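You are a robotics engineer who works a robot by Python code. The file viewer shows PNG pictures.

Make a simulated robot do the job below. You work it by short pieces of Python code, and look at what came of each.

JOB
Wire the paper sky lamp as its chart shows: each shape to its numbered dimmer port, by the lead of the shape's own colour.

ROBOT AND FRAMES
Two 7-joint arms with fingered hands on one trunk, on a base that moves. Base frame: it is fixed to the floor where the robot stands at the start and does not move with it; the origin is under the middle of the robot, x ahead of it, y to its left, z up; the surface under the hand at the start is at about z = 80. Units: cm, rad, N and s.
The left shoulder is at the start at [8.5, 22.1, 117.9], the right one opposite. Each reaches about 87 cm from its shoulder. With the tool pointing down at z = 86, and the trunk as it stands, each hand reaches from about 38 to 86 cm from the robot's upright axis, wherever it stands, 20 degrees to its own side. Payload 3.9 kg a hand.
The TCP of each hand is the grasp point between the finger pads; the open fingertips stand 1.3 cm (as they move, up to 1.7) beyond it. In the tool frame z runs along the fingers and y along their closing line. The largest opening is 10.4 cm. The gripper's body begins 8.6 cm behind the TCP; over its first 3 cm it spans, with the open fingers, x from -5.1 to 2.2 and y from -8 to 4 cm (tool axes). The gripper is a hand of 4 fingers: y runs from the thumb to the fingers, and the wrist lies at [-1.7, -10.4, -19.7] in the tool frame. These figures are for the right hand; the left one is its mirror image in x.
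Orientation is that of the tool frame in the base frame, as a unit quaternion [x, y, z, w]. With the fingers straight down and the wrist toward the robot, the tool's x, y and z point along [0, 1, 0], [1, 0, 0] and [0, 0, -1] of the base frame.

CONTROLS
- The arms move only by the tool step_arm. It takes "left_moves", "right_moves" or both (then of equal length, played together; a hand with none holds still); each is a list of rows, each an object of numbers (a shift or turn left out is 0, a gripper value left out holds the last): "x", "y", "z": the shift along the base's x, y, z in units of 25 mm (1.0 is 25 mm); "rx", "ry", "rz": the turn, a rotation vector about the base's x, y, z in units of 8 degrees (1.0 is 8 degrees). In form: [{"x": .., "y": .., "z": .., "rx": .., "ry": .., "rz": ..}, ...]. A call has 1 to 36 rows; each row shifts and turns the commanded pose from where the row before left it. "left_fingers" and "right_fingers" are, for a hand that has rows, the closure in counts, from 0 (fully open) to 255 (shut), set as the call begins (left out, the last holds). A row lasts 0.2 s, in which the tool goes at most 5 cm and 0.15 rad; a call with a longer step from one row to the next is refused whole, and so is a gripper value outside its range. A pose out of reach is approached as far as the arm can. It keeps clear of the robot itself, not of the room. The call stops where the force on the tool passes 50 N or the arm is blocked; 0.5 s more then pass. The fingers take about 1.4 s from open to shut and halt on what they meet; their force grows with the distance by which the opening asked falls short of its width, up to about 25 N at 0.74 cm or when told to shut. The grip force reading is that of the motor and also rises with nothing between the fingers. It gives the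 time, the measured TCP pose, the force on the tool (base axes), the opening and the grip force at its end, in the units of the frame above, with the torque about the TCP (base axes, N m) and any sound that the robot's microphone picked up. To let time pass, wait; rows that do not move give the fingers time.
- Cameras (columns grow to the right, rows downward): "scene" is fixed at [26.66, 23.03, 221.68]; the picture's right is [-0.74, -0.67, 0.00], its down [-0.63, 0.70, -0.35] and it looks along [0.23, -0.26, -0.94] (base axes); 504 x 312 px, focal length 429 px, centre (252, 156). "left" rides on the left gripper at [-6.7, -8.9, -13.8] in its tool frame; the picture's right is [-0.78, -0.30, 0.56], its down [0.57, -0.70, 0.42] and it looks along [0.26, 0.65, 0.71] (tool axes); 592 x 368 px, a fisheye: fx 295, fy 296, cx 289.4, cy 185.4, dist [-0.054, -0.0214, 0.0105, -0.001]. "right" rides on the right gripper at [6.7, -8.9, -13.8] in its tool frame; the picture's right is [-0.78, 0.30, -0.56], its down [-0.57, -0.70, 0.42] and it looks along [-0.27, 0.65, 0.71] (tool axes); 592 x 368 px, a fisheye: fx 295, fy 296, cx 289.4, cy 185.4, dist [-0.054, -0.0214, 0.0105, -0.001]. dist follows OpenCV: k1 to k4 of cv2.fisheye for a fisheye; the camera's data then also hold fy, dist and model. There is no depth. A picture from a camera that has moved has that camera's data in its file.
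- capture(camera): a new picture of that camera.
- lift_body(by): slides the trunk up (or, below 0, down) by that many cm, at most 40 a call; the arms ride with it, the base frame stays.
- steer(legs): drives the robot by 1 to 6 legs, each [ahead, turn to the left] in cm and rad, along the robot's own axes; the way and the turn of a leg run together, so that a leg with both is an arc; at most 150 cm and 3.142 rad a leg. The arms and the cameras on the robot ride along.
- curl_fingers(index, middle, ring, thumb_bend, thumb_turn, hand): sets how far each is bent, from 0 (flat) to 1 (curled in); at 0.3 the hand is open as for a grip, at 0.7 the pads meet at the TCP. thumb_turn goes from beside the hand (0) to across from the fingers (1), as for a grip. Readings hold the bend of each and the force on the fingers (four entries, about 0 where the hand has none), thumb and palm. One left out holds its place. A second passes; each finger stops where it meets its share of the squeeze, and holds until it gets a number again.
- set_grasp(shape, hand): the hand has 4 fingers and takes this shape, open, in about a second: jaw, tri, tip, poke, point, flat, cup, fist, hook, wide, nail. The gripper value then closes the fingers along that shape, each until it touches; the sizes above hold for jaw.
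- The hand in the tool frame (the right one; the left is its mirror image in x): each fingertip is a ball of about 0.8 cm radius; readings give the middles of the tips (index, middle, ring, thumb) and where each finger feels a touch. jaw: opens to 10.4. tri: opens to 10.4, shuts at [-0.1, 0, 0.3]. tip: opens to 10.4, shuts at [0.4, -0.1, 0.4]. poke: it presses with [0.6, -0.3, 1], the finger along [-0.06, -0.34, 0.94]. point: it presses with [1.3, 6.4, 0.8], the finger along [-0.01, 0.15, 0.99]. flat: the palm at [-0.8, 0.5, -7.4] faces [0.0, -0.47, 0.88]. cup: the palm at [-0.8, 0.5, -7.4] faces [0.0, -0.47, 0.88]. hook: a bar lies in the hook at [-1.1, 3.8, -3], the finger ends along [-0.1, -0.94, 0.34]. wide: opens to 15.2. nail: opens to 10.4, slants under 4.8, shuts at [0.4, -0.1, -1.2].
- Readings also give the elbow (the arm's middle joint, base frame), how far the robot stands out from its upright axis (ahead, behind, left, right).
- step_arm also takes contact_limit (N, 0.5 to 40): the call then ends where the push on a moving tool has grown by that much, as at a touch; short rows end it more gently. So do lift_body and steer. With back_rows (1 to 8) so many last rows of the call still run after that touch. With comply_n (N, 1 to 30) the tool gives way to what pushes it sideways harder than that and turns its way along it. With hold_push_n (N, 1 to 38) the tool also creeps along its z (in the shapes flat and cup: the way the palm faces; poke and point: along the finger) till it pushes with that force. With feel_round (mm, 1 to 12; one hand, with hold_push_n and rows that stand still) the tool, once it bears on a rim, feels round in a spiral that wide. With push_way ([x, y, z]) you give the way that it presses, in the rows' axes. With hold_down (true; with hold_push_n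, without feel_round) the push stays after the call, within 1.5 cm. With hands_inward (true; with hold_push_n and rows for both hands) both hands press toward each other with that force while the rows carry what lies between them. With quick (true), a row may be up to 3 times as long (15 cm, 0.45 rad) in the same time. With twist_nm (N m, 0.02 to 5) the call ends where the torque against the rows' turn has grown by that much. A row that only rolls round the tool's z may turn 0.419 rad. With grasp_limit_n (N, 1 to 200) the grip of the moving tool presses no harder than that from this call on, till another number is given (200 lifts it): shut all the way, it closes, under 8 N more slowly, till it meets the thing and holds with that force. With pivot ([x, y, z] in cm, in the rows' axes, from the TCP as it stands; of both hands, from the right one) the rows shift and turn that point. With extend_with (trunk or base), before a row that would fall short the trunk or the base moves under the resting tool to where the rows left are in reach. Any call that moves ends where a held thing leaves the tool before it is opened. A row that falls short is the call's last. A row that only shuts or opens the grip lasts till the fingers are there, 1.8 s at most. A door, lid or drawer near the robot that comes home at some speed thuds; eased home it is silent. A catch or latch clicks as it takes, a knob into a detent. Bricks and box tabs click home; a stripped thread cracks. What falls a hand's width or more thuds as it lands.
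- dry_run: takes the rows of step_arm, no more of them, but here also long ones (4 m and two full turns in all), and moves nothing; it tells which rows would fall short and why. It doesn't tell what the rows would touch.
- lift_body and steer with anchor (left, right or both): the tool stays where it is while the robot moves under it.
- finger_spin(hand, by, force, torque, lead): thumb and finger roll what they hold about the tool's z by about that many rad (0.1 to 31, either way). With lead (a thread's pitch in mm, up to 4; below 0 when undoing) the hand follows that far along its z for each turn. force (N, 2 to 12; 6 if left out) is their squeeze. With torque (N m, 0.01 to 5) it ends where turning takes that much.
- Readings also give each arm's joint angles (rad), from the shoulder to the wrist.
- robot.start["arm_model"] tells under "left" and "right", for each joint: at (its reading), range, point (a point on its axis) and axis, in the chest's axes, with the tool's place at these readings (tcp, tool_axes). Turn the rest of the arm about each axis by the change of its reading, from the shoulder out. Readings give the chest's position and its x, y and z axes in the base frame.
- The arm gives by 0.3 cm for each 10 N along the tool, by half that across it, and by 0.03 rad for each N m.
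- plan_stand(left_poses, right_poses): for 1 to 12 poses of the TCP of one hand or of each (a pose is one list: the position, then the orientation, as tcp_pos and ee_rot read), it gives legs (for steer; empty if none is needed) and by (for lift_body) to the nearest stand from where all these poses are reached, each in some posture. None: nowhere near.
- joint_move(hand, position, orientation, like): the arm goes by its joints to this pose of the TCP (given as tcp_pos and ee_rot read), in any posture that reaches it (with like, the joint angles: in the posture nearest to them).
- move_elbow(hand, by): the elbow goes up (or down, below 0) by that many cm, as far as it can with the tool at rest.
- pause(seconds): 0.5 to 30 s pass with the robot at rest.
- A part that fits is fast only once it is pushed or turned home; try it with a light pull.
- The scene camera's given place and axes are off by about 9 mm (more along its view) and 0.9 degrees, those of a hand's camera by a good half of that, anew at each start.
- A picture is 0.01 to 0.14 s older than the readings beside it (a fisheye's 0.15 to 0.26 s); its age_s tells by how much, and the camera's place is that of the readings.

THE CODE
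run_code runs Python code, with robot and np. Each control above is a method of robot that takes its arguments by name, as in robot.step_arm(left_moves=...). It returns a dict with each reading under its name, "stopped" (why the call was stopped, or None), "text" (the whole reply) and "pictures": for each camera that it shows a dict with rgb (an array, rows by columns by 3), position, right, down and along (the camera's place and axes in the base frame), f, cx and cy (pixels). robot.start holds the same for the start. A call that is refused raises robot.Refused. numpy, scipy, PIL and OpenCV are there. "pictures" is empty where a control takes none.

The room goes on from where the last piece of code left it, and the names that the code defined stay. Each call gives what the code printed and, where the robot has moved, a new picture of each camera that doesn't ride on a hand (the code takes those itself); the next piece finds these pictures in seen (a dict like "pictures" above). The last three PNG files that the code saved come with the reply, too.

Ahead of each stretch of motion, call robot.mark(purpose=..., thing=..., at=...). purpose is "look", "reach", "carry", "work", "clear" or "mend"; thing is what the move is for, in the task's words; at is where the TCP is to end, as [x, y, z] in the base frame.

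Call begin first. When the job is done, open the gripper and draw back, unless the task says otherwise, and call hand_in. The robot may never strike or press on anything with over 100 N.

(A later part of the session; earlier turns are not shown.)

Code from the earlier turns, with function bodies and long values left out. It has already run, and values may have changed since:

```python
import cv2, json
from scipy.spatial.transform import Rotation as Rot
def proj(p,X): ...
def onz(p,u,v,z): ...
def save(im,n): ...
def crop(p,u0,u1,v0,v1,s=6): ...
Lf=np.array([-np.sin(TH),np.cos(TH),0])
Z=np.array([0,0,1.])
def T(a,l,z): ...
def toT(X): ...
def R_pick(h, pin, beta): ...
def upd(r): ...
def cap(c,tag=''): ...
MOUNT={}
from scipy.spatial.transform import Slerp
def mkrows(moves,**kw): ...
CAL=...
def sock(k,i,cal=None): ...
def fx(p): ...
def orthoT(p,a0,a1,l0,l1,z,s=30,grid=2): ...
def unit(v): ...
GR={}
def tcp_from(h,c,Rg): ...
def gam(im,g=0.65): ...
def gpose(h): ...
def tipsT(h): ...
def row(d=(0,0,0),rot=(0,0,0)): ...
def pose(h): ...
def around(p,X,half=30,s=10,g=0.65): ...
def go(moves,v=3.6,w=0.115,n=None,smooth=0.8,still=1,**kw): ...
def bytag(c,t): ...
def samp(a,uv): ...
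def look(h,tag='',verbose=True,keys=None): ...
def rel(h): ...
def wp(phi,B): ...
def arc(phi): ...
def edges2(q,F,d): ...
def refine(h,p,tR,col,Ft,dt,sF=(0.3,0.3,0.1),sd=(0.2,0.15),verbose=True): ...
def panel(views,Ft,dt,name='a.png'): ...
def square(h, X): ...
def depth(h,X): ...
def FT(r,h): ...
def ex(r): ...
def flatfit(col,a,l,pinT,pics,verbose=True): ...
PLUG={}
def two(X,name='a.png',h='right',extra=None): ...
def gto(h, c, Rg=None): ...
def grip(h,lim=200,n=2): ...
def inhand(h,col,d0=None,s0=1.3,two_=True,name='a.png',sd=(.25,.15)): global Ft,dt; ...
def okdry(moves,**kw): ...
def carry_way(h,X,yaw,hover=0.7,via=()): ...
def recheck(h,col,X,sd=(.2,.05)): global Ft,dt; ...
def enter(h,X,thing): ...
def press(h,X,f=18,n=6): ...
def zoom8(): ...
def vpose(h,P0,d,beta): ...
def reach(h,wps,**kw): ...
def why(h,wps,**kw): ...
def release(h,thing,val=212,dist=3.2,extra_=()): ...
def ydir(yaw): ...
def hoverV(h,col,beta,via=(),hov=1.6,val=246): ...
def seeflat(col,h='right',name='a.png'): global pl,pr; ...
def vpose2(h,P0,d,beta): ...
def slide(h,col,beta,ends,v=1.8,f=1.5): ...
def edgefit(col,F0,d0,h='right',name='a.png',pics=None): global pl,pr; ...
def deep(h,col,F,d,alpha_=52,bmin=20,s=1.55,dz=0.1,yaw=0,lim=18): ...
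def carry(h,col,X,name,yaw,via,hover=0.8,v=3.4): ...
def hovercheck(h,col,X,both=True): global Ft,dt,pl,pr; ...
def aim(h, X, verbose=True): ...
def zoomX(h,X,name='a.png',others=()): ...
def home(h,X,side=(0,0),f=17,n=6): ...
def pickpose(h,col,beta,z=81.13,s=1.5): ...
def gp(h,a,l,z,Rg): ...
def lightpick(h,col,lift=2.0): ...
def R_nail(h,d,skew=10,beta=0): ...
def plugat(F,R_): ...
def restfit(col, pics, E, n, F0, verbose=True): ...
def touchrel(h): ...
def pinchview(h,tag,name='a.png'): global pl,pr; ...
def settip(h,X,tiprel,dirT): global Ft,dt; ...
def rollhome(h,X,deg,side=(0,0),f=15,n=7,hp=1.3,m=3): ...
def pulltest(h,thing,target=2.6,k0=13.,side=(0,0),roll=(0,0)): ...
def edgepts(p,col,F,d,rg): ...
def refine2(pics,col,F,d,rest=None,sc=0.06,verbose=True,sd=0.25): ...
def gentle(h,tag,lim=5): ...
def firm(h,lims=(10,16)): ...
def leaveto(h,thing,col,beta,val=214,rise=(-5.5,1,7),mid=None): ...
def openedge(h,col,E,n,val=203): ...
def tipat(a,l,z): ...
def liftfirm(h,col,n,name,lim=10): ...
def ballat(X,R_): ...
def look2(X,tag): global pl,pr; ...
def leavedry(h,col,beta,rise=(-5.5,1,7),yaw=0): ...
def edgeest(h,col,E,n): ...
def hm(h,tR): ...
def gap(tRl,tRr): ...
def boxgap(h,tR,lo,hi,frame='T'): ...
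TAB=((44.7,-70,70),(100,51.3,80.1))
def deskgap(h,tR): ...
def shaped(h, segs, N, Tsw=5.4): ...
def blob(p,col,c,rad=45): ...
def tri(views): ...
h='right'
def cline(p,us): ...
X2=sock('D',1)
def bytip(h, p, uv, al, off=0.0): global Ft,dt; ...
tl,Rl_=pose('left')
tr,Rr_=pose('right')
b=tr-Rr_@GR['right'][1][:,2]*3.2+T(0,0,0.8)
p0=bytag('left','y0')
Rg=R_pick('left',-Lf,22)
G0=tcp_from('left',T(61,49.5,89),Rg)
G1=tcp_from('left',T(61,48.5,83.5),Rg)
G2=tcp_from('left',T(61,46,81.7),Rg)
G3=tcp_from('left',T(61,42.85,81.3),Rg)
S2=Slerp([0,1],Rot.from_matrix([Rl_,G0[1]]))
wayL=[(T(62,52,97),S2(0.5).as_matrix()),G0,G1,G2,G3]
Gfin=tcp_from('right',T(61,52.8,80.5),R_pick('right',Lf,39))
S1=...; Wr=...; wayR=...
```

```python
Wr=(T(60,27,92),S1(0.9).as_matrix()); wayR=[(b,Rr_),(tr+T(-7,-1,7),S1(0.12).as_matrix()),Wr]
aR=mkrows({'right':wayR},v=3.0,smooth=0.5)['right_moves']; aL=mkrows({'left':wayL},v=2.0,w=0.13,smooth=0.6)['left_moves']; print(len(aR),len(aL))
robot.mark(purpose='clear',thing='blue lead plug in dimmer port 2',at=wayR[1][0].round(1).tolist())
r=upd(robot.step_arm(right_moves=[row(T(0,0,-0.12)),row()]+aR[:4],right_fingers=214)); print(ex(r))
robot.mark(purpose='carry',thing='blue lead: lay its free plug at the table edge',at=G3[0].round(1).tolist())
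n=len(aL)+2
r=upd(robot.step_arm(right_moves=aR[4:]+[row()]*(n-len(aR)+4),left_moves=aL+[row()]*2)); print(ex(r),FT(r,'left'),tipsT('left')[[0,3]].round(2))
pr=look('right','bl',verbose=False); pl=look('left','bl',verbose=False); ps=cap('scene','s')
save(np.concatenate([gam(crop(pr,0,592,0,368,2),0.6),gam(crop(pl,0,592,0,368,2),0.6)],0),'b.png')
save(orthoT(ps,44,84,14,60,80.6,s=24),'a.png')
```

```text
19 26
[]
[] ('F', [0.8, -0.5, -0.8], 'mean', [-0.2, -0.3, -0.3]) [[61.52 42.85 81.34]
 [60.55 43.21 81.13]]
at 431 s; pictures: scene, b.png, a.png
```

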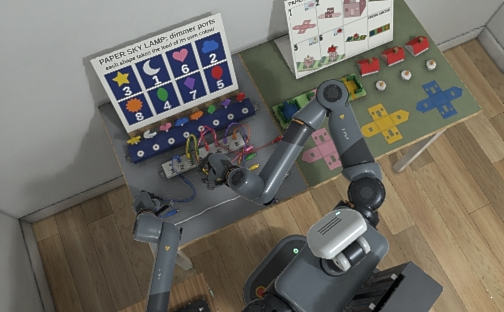

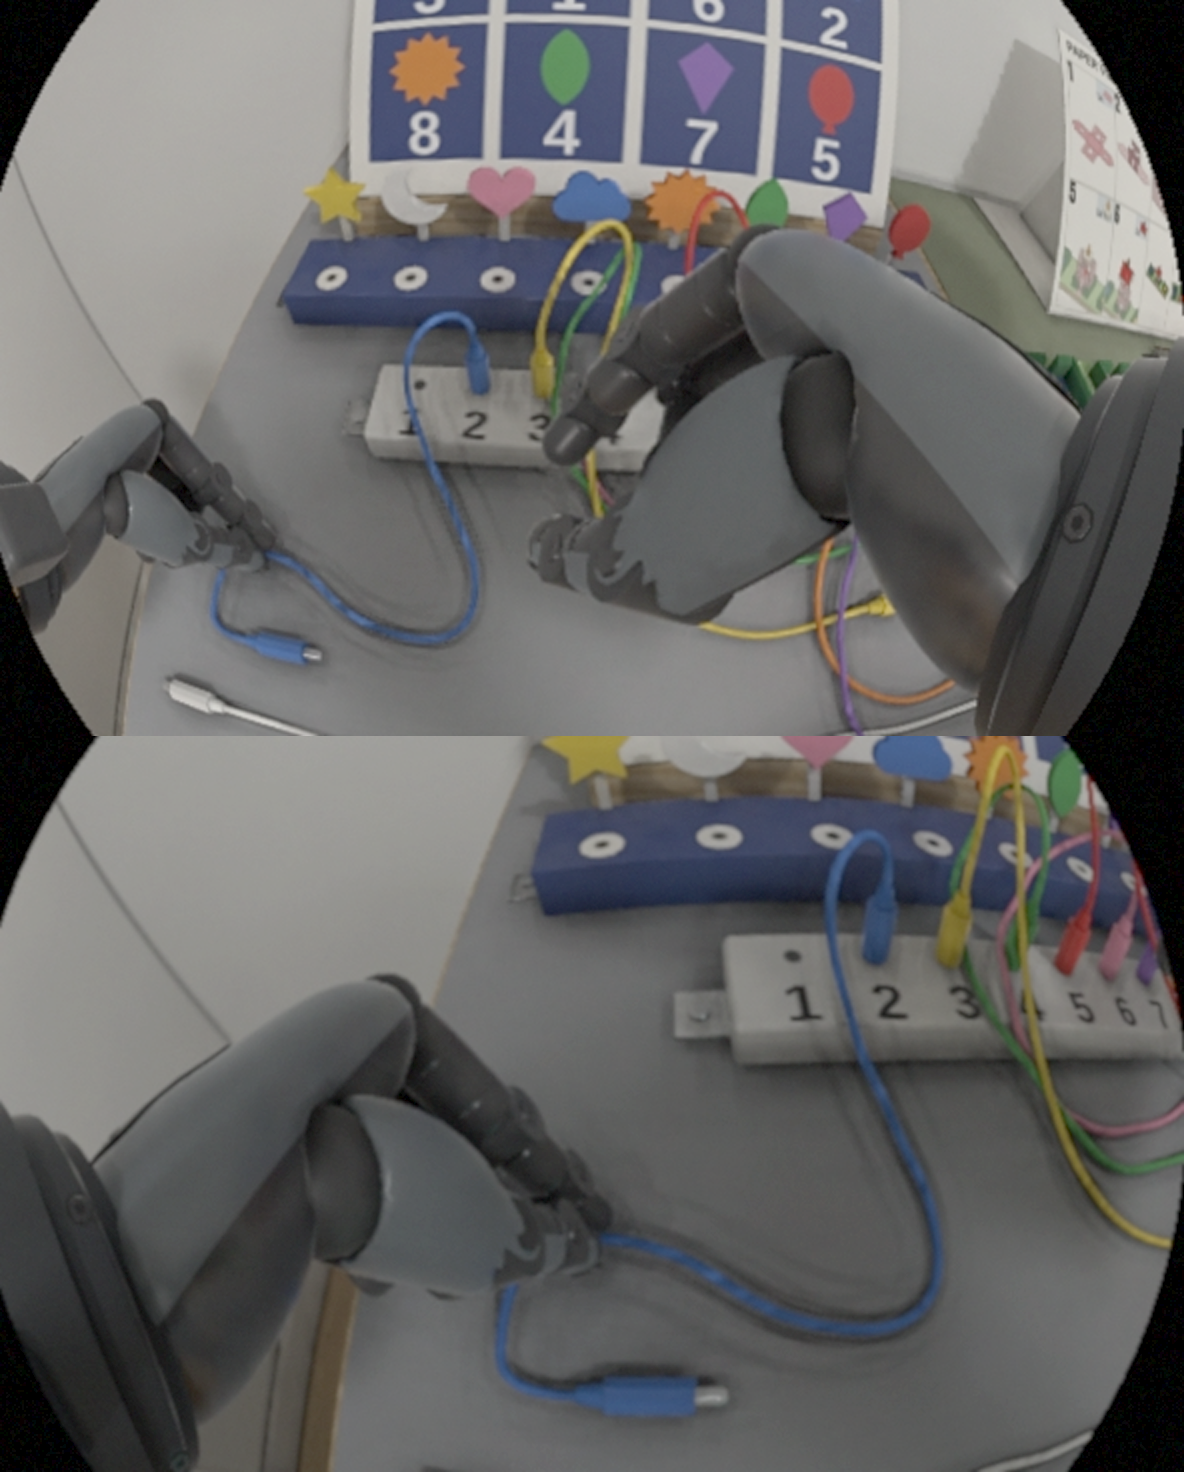

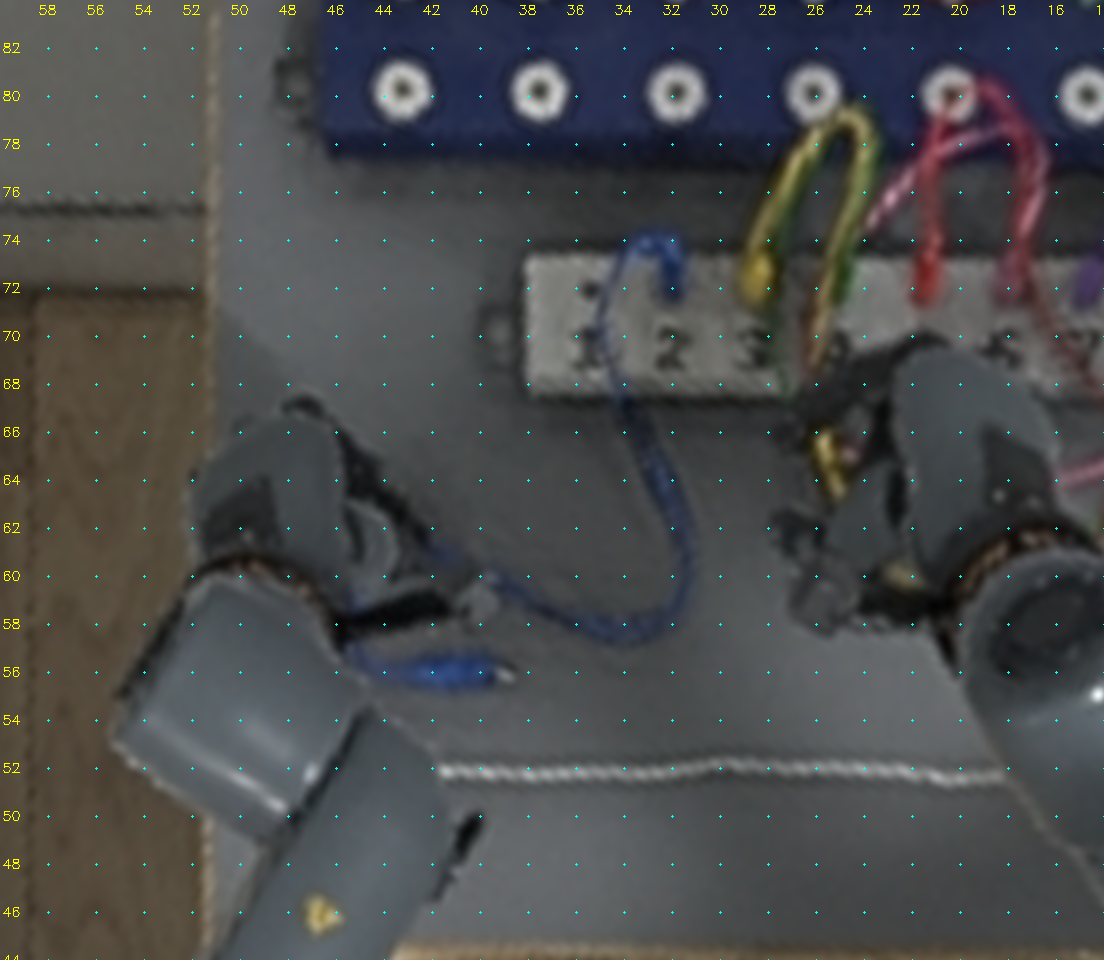

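```python
HANDR=np.array([(262,228),(266,258),(268,288),(345,315),(420,262),(440,368),(592,368),(592,165),(520,170),(380,108),(305,155)],np.float32)
def camof(h,tR):
    t,R=tR; d=CAL[h]; Rm=MOUNT[h][1]@Rot.from_rotvec(d[3:]).as_matrix(); tm=MOUNT[h][0]+MOUNT[h][1]@d[:3]
    q=dict(fx(pr if h=='right' else pl)); Rc=R@Rm; q['position']=t+R@tm; q['right'],q['down'],q['along']=Rc.T; return q
def vis(h,tR,X):
    uv=proj(camof(h,tR),X); uv=np.atleast_2d(uv).copy()
    if h=='left': uv[:,0]=579-uv[:,0]
    return np.array([cv2.pointPolygonTest(HANDR,(float(u),float(v)),True)<-6 and 12<v<356 and np.hypot(u-290,v-185)<275 for u,v in uv])
LS=np.array([sock('L',i) for i in range(8)])
tr,Rr_=pose('right'); out=[]
for P in [(62,6,97),(66,4,95),(62,0,97),(66,8,97),(70,2,96)]:
  for yaw in (0,25,50):
    for beta in (20,40,60):
        O=tcp_from('right',T(*P),R_pick('right',ydir(yaw),beta)); v=vis('right',O,LS+0.7*Z)
        if v[3] and v.sum()>=5: print(P,yaw,beta,v.astype(int),toT(camof('right',O)['position']).round(),reach('right',[O]))
```

```text
(62, 6, 97) 0 20 [1 1 1 1 1 1 1 1] [ 56.  10. 113.] False
(62, 6, 97) 0 40 [1 1 1 1 1 1 1 0] [ 56.   4. 113.] False
(62, 6, 97) 0 60 [1 1 1 1 1 1 1 0] [ 56.  -1. 112.] False
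(62, 6, 97) 25 20 [0 0 1 1 1 1 1 1] [ 58.  12. 113.] False
(62, 6, 97) 25 40 [1 1 1 1 1 1 1 1] [ 56.   7. 113.] False
(62, 6, 97) 25 60 [1 1 1 1 1 1 1 1] [ 53.   2. 112.] False
(62, 6, 97) 50 40 [0 0 1 1 1 1 1 1] [ 57.  10. 113.] False
(62, 6, 97) 50 60 [0 0 0 1 1 1 1 1] [ 53.   6. 112.] True
(66, 4, 95) 0 20 [0 1 1 1 1 1 1 1] [ 60.   8. 111.] False
(66, 4, 95) 0 40 [1 1 1 1 1 1 1 0] [ 60.   2. 111.] False
(66, 4, 95) 0 60 [1 1 1 1 1 1 1 0] [ 60.  -3. 110.] False
(66, 4, 95) 25 20 [0 0 0 1 1 1 1 1] [ 62.  10. 111.] False
(66, 4, 95) 25 40 [0 1 1 1 1 1 1 1] [ 60.   5. 111.] False
(66, 4, 95) 25 60 [1 1 1 1 1 1 1 0] [ 57.   0. 110.] False
(62, 0, 97) 0 20 [0 1 1 1 1 1 1 1] [ 56.   4. 113.] False
(62, 0, 97) 0 40 [1 1 1 1 1 1 1 1] [ 56.  -2. 113.] False
(62, 0, 97) 0 60 [1 1 1 1 1 1 1 1] [ 56.  -7. 112.] False
(62, 0, 97) 25 40 [0 1 1 1 1 1 1 1] [ 56.   1. 113.] False
(62, 0, 97) 25 60 [1 1 1 1 1 1 1 1] [ 53.  -4. 112.] False
(62, 0, 97) 50 40 [0 0 0 1 1 1 1 1] [ 57.   4. 113.] False
(66, 8, 97) 0 20 [1 1 1 1 1 1 1 0] [ 60.  12. 113.] False
(66, 8, 97) 0 40 [1 1 1 1 1 1 1 0] [ 60.   6. 113.] False
(66, 8, 97) 0 60 [1 1 1 1 1 1 0 0] [ 60.   1. 112.] False
(66, 8, 97) 25 20 [0 0 1 1 1 1 1 1] [ 62.  14. 113.] True
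(66, 8, 97) 25 40 [1 1 1 1 1 1 1 1] [ 60.   9. 113.] False
(66, 8, 97) 25 60 [1 1 1 1 1 1 0 0] [ 57.   4. 112.] False
(66, 8, 97) 50 20 [0 0 0 1 1 1 1 1] [ 65.  15. 113.] False
(66, 8, 97) 50 40 [0 0 0 1 1 1 1 1] [ 61.  12. 113.] False
(70, 2, 96) 0 20 [0 0 1 1 1 1 1 1] [ 64.   6. 112.] True
(70, 2, 96) 0 40 [1 1 1 1 1 1 1 0] [ 64.   0. 112.] True
(70, 2, 96) 0 60 [1 1 1 1 1 1 0 0] [ 64.  -5. 111.] True
(70, 2, 96) 25 40 [0 0 1 1 1 1 1 1] [ 64.   3. 112.] False
(70, 2, 96) 25 60 [1 1 1 1 1 1 1 0] [ 61.  -2. 111.] False
at 431 s; pictures: scene
```

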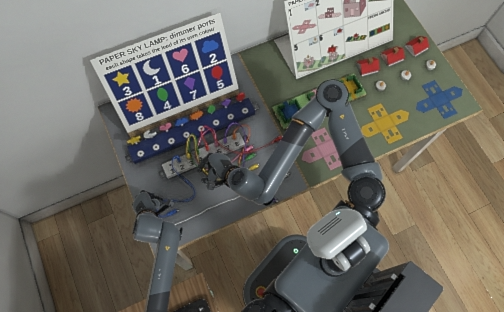

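```python
h='left'; tl,Rl_=pose(h); V=tcp_from(h,T(56.2,44.4,83.4),R_pick(h,-Lf,33))
way=[(tl+T(-0.3,0.3,2.0),Rl_),V]
if okdry({h:way},v=1.6):
    robot.mark(purpose='reach',thing='blue lead, just behind its free plug',at=(V[0]-2.4*Z).round(1).tolist())
    a=mkrows({h:way},v=1.6,smooth=0.6)['left_moves']
    r=upd(robot.step_arm(left_moves=[row()]*2+a+[row()]*2,left_fingers=230)); print(ex(r),r['left_gripper_width'])
    PLUG['blue']=(T(56,41.2,80.68),-Lf)
    seeflat('blue','left')
    save(np.concatenate([gam(crop(pr,0,300,184,368,4),0.6),gam(crop(pl,180,480,184,368,4),0.6)],0),'b.png')
```

```text
[] 1.21
blue centre [55.21 40.79 80.68] dir [-0.28 -0.96  0.  ] cost -37.0
at 434 s; pictures: scene, a.png, b.png
```

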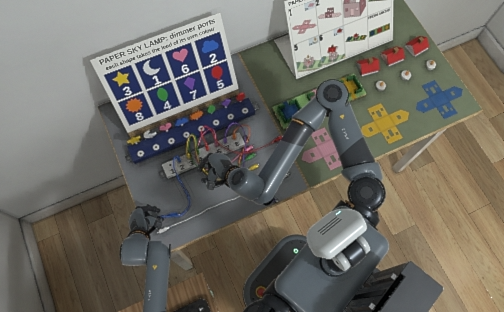

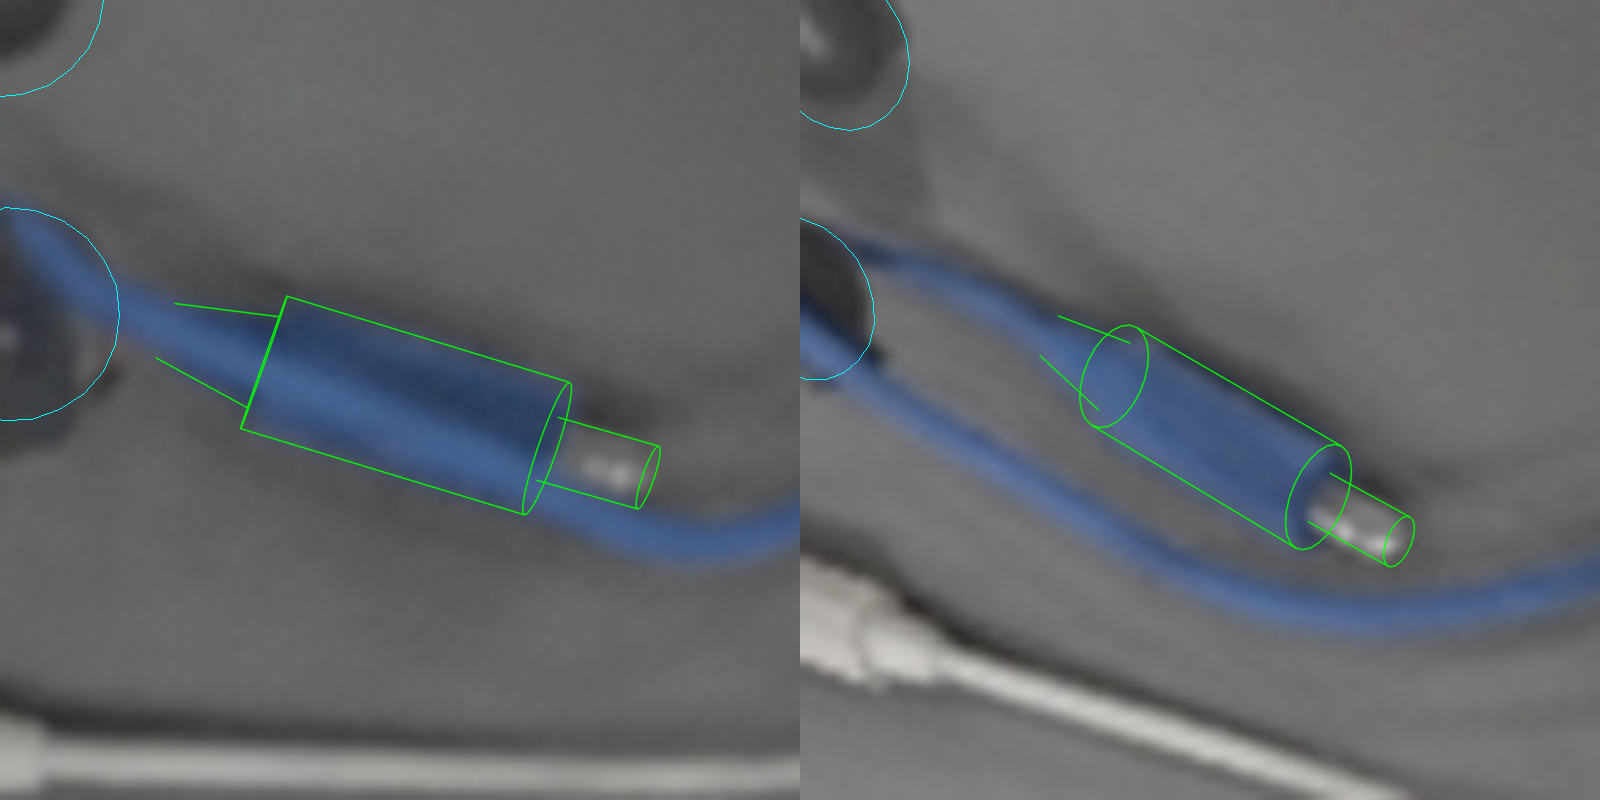

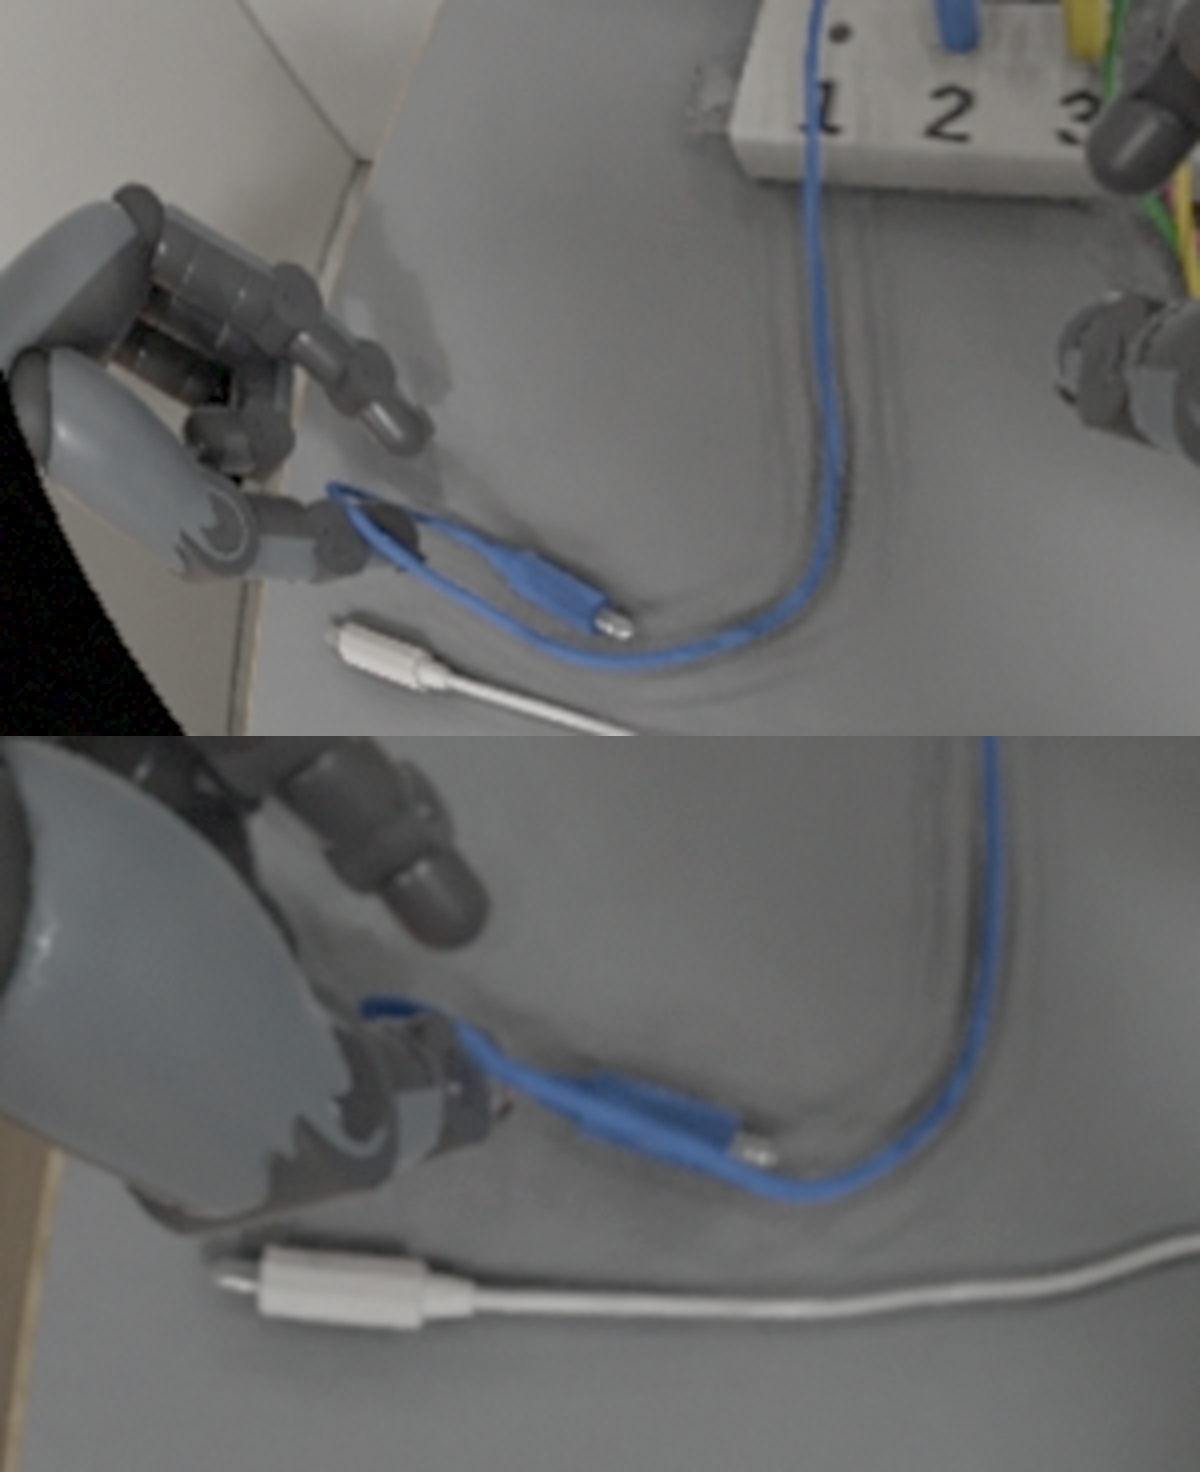

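```python
tl,Rl_=pose(h); V=tcp_from(h,T(55.3,44.2,84.2),R_pick(h,unit(T(-0.2,-0.98,0)),33))
robot.mark(purpose='mend',thing='blue lead: shed the loop from the thumb',at=V[0].round(1).tolist())
r=go({h:[V]},v=0.6,w=0.06,still=3,left_fingers=180)
seeflat('blue','left')
save(np.concatenate([gam(crop(pr,0,300,184,368,4),0.6),gam(crop(pl,180,480,184,368,4),0.6)],0),'b.png')
```

```text
left rows 8 err [ 0.09  0.23 -0.07] rot 0.006 w 3.15 ff [0.0, 0.1, 0.0, 0.0, 0.0, 0.1] F [0.1, 0.4, -0.3]
blue centre [54.87 41.02 80.68] dir [-0.076 -0.997  0.   ] cost -33.1
at 436 s; pictures: scene, a.png, b.png
```

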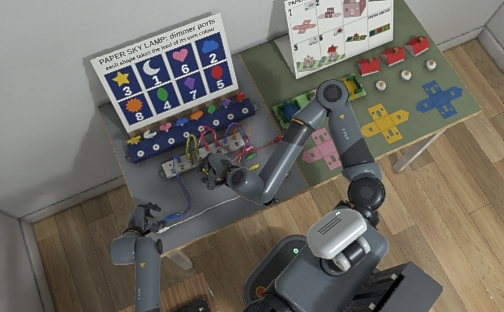

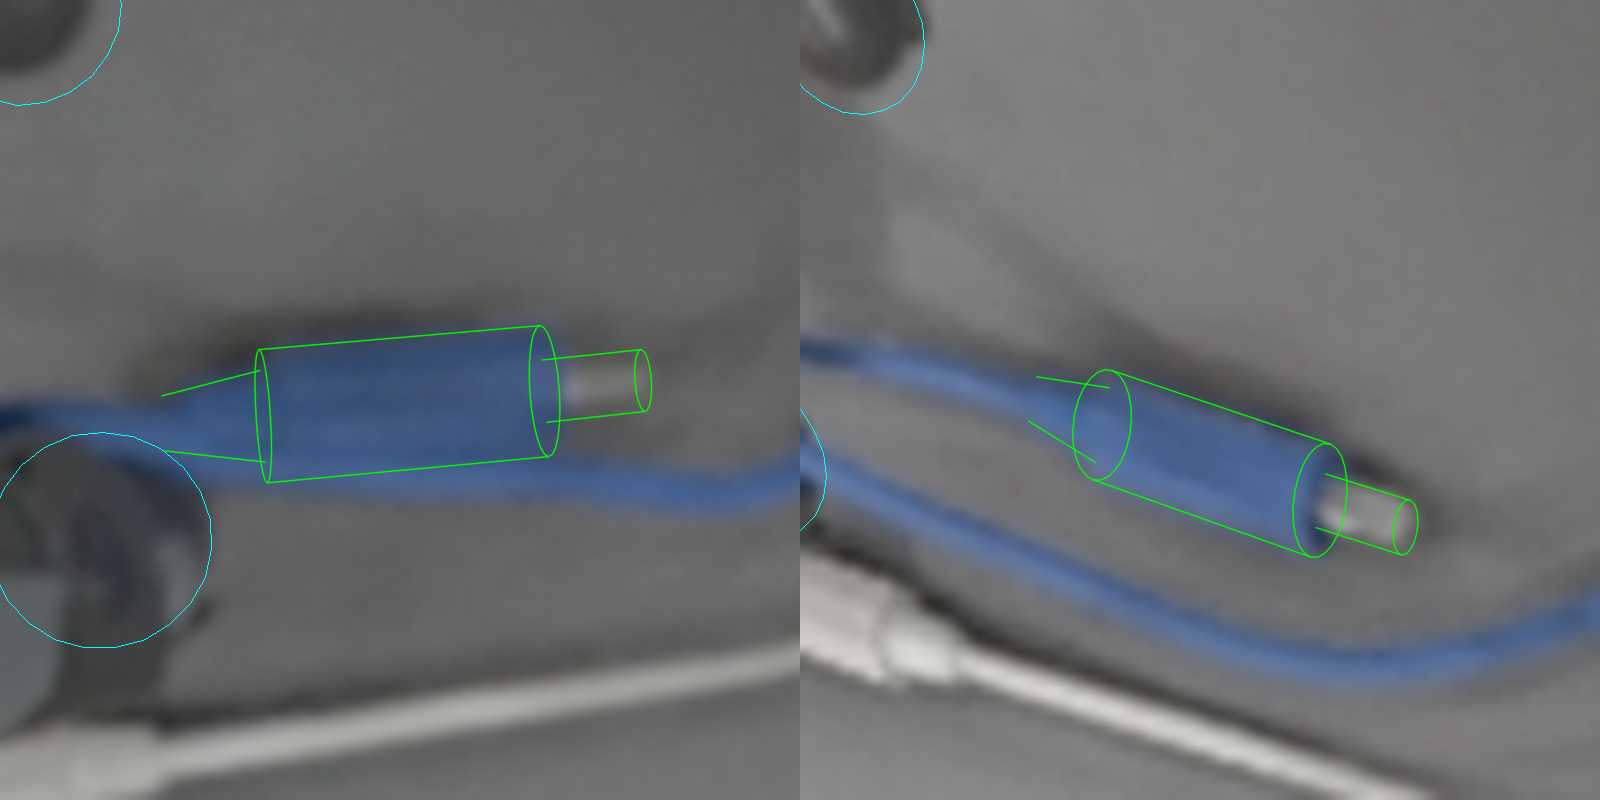

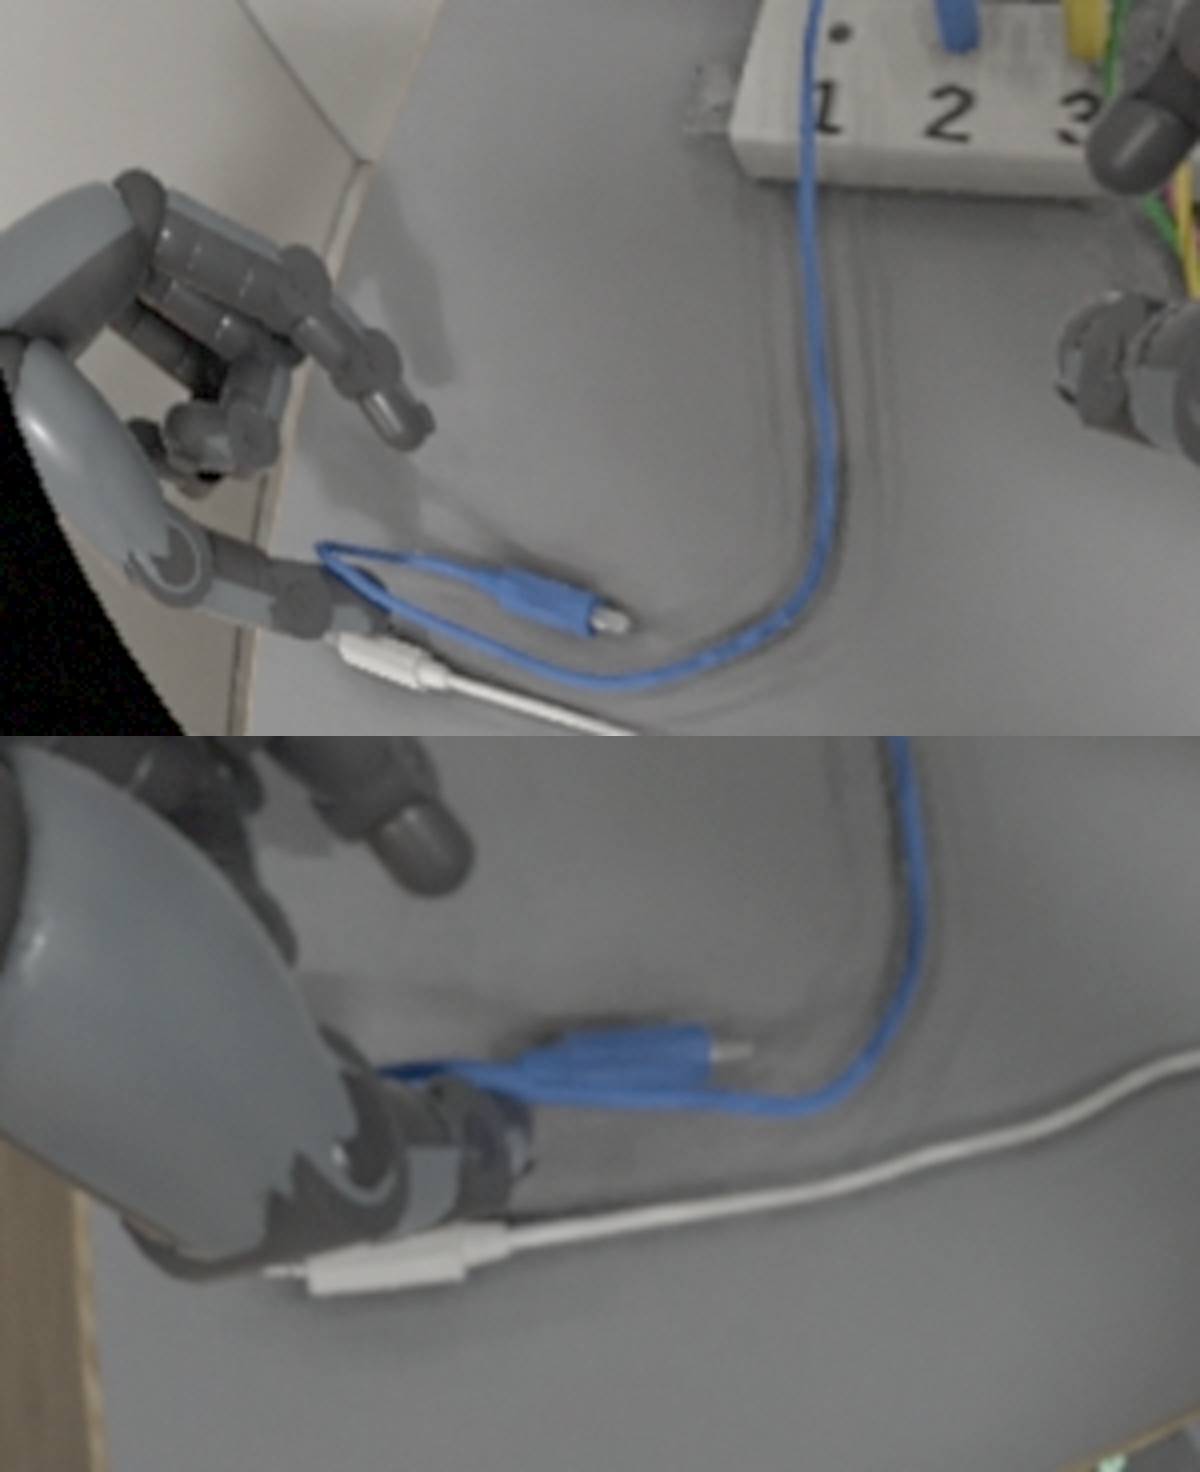

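```python
tl,Rl_=pose(h); V=tcp_from(h,T(54.6,44.6,87),R_pick(h,-Lf,33))
r=go({h:[V]},v=1.0,w=0.06,still=4)
seeflat('blue','left')
save(np.concatenate([gam(crop(pr,0,300,184,368,4),0.6),gam(crop(pl,180,480,184,368,4),0.6)],0),'b.png')
```

```text
left rows 9 err [ 0.02  0.19 -0.1 ] rot 0.003 w 3.15 ff [0.0, 0.0, 0.0, 0.0, 0.1, 0.0] F [0.6, -0.3, 0.1]
blue centre [54.47 41.33 80.68] dir [ 0.134 -0.991  0.   ] cost -41.0
at 438 s; pictures: scene, a.png, b.png
```

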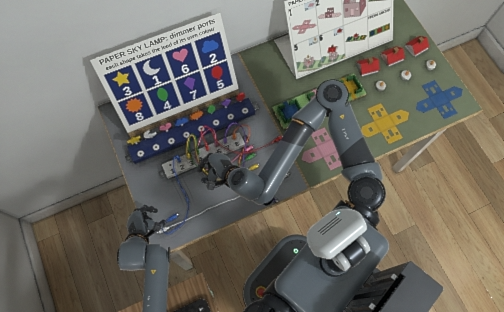

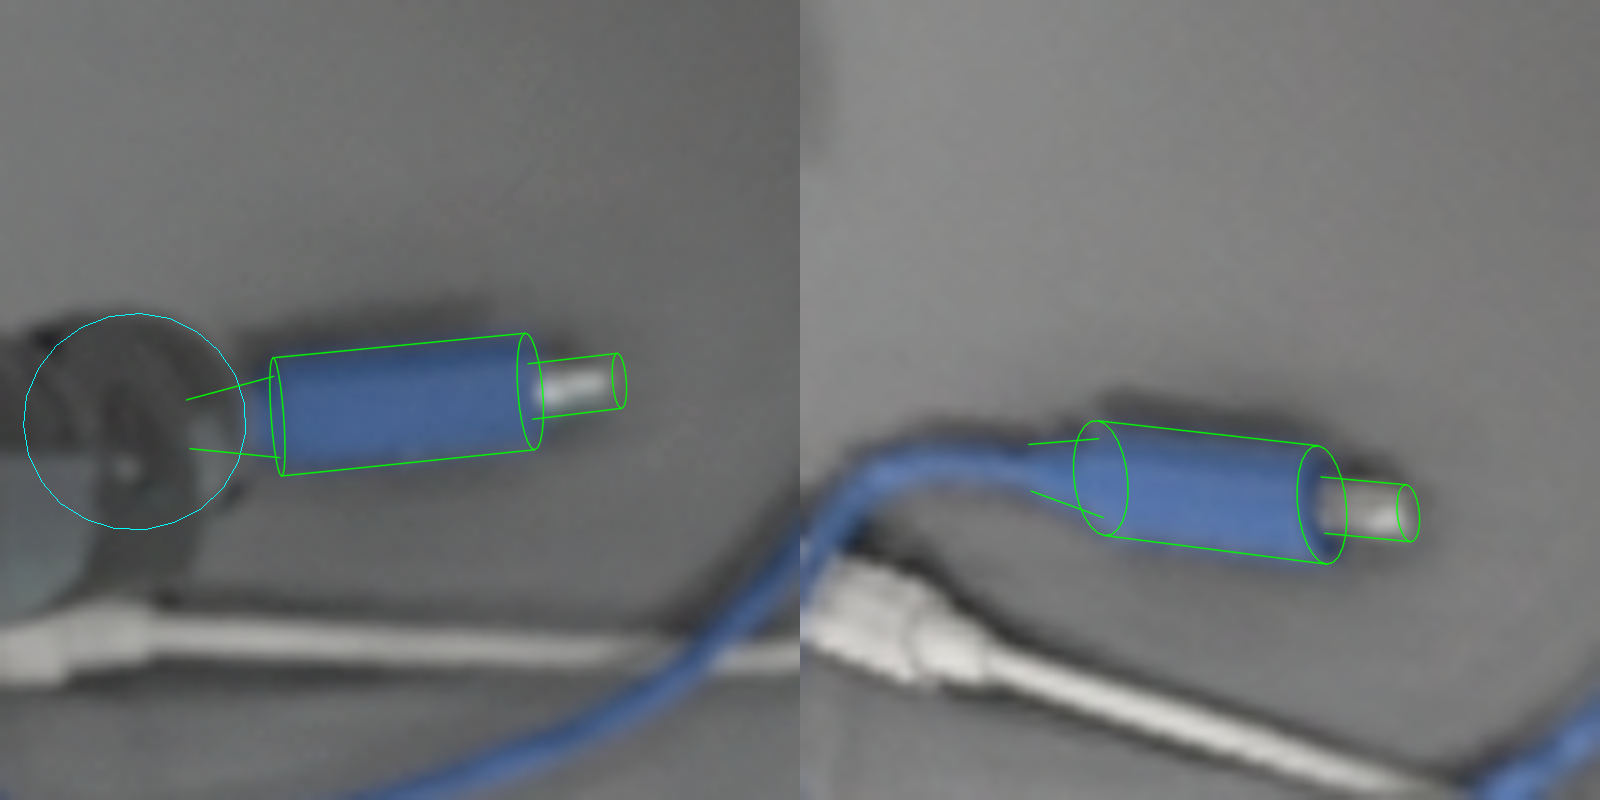

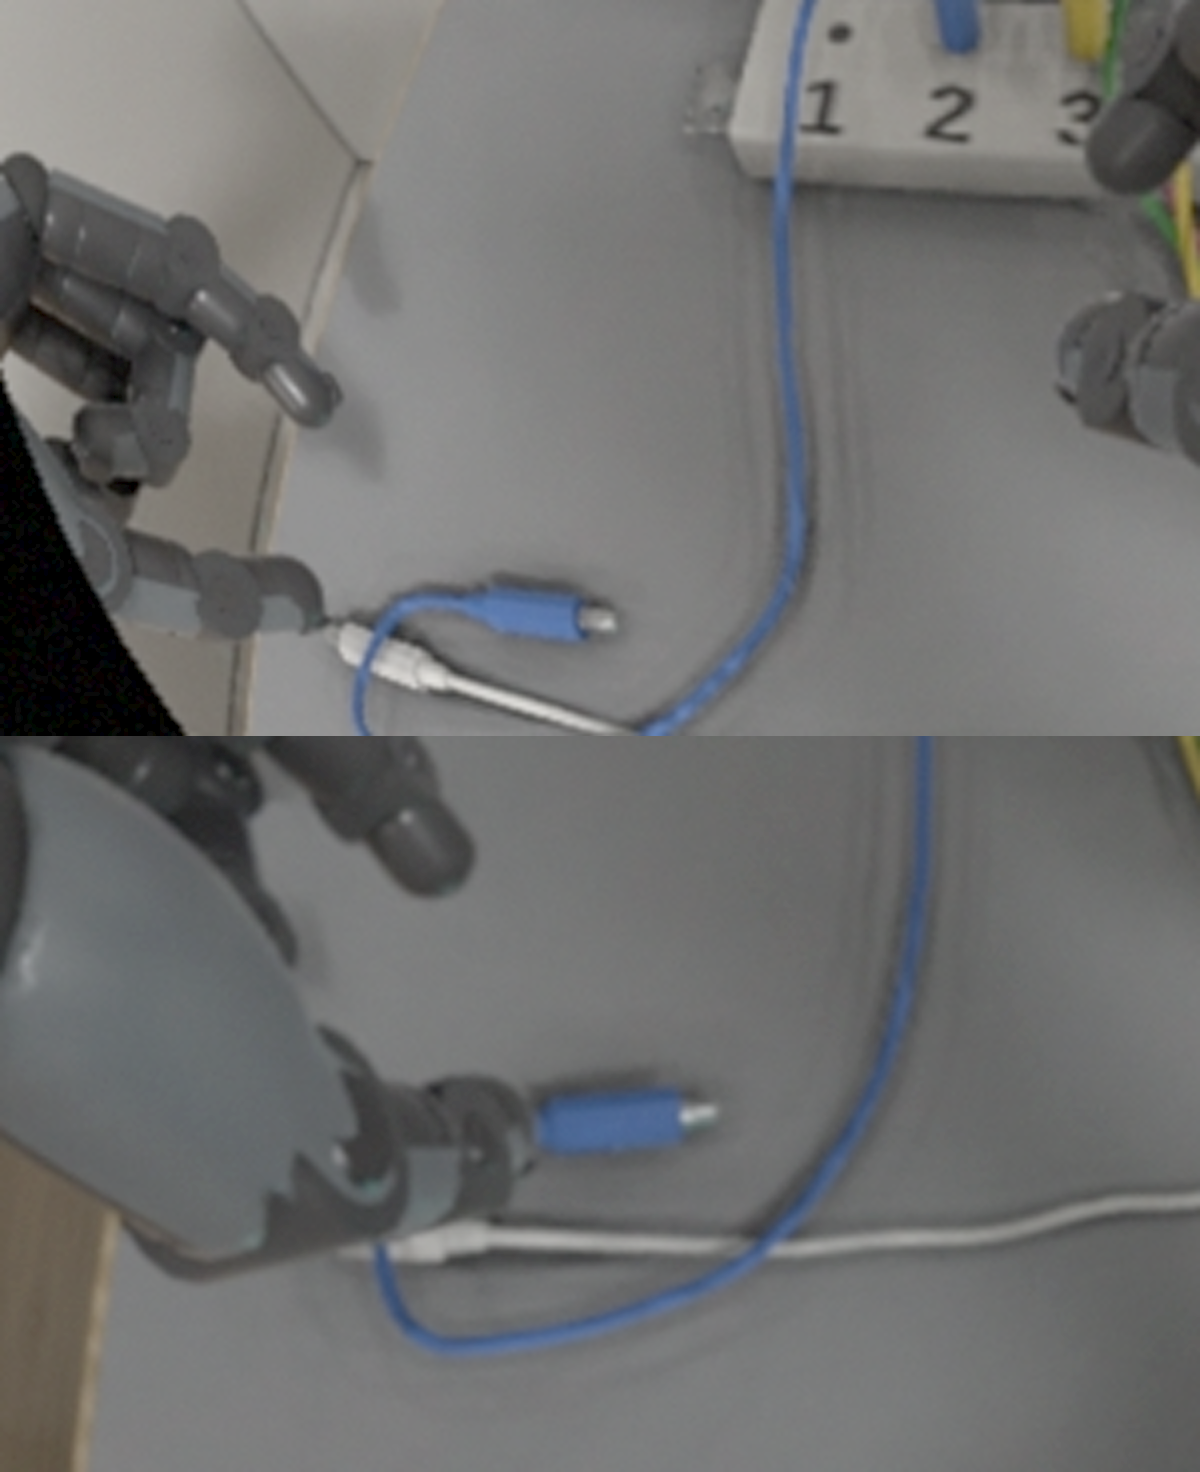

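```python
c,d=PLUG['blue']; _,o,s=around(pr,c,40,10); Fb=c+1.3*d
for u in [(1030,468),(980,460),(930,460),(890,468),(855,495)]:
    X=onz(fx(pr),*((np.array(u)-[800,0]+.5)/s-.5+o),80.72); print(toT(X).round(2),'s=%.2f'%((Fb-X)@d))
SHUT={'left':np.array([-0.325,-0.025,0.37]),'right':np.array([0.325,-0.025,0.37])}
def cpose(h,P,d,beta):
    R=R_pick(h,d,beta)@GR[h][1].T; return P-R@SHUT[h],R
P=Fb-4.45*d; P[2]=81.15; P=P+T(0.05,0,0); dg=unit(d+T(0.08,0,0)); V=cpose(h,P,dg,33); print(toT(P).round(2))
way=[(V[0]+2.2*Z,V[1]),V]
if okdry({h:way},v=1.3):
    robot.mark(purpose='reach',thing='blue lead, just behind its free plug',at=V[0].round(1).tolist())
    r=go({h:way},v=1.3,smooth=0.4,still=2,left_fingers=238,contact_limit=3); print(tipsT(h)[[0,3]].round(2),FT(r,h))
    pr=look('right','bc',verbose=False); pl=look('left','bc',verbose=False); two(Fb-3.2*d,'a.png',h,extra=(Fb,d))
```

```text
[54.17 43.47 80.72] s=3.46
[54.08 44.11 80.72] s=4.11
[53.9  44.75 80.72] s=4.77
[53.66 45.26 80.72] s=5.31
[53.22 45.68 80.72] s=5.78
[54.1  44.45 81.15]
left rows 9 err [0.02 0.19 0.09] rot 0.002 w 0.75 ff [0.0, 0.1, 0.0, 0.1, 0.2, 0.0] F [-0.4, 0.0, 0.4]
[[55.23 44.95 81.31]
 [52.89 44.26 81.34]] ('F', [-0.4, -0.2, 0.4], 'mean', [0.5, 0.2, 0.3])
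at 441 s; pictures: scene, a.png
```

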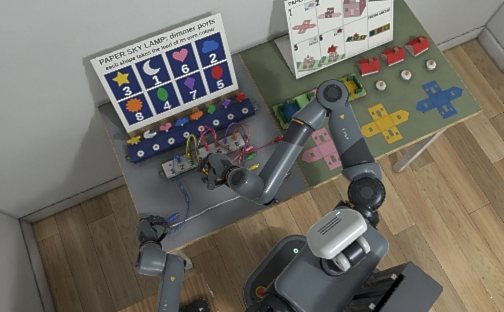

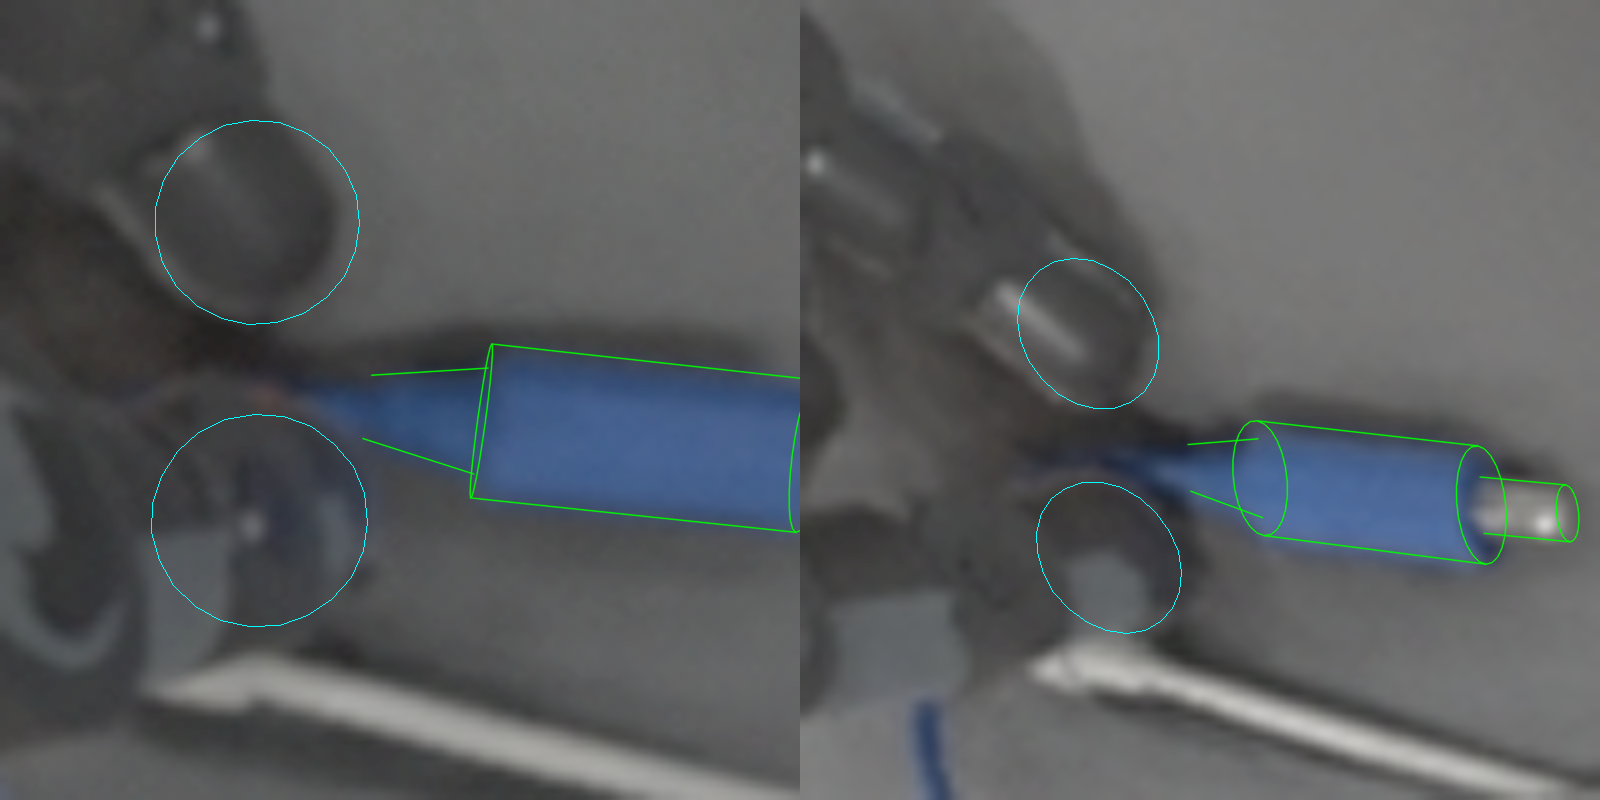

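```python
r=upd(robot.step_arm(left_moves=[row(T(0.0,-0.14,-0.25)),row()],contact_limit=3)); print(FT(r,h),ex(r),tipsT(h)[[0,3]].round(2))
r=upd(robot.step_arm(left_moves=[row()]*3,left_fingers=255,grasp_limit_n=14)); print(FT(r,h),ex(r),r['left_finger forces'],r['left_fingertips'],r['left_grip_force'],r.get('left_touch'))
t,R=pose(h); robot.mark(purpose='carry',thing='blue lead plug to the cloud socket',at=(t+3*Z).round(1).tolist())
r=upd(robot.step_arm(left_moves=[row(0.5*Z),row(1.0*Z),row(1.0*Z),row(0.5*Z),row(),row()])); print(FT(r,h),ex(r),r['left_finger forces'],r['left_fingertips'],r['left_grip_force'])
pr=look('right','bc2',verbose=False); pl=look('left','bc2',verbose=False); two(gpose(h)[0]+2*d,'a.png',h)
```

```text
('F', [1.1, -0.2, 1.0], 'mean', None) [] [[55.17 44.76 81.07]
 [52.83 44.07 81.1 ]]
('F', [-0.6, -1.6, 4.8], 'mean', [-0.5, -0.7, 2.8]) [] [0.0, 0.0, 0.1, 0.0, 0.0, 0.1] [[-0.7, 0.0, 0.33], [1.1, -0.31, -5.0], [2.92, -0.8, -5.64], [0.2, -0.22, 0.28]] 13.7 None
('F', [0.5, -0.1, 0.0], 'mean', [0.0, -0.1, 0.2]) [] [0.1, 0.0, 0.0, 0.1, 0.0, 0.1] [[-0.52, -0.28, 0.22], [1.1, -0.31, -5.0], [3.02, -0.63, -5.78], [0.38, 0.12, 0.07]] 13.7
at 446 s; pictures: scene, a.png
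```

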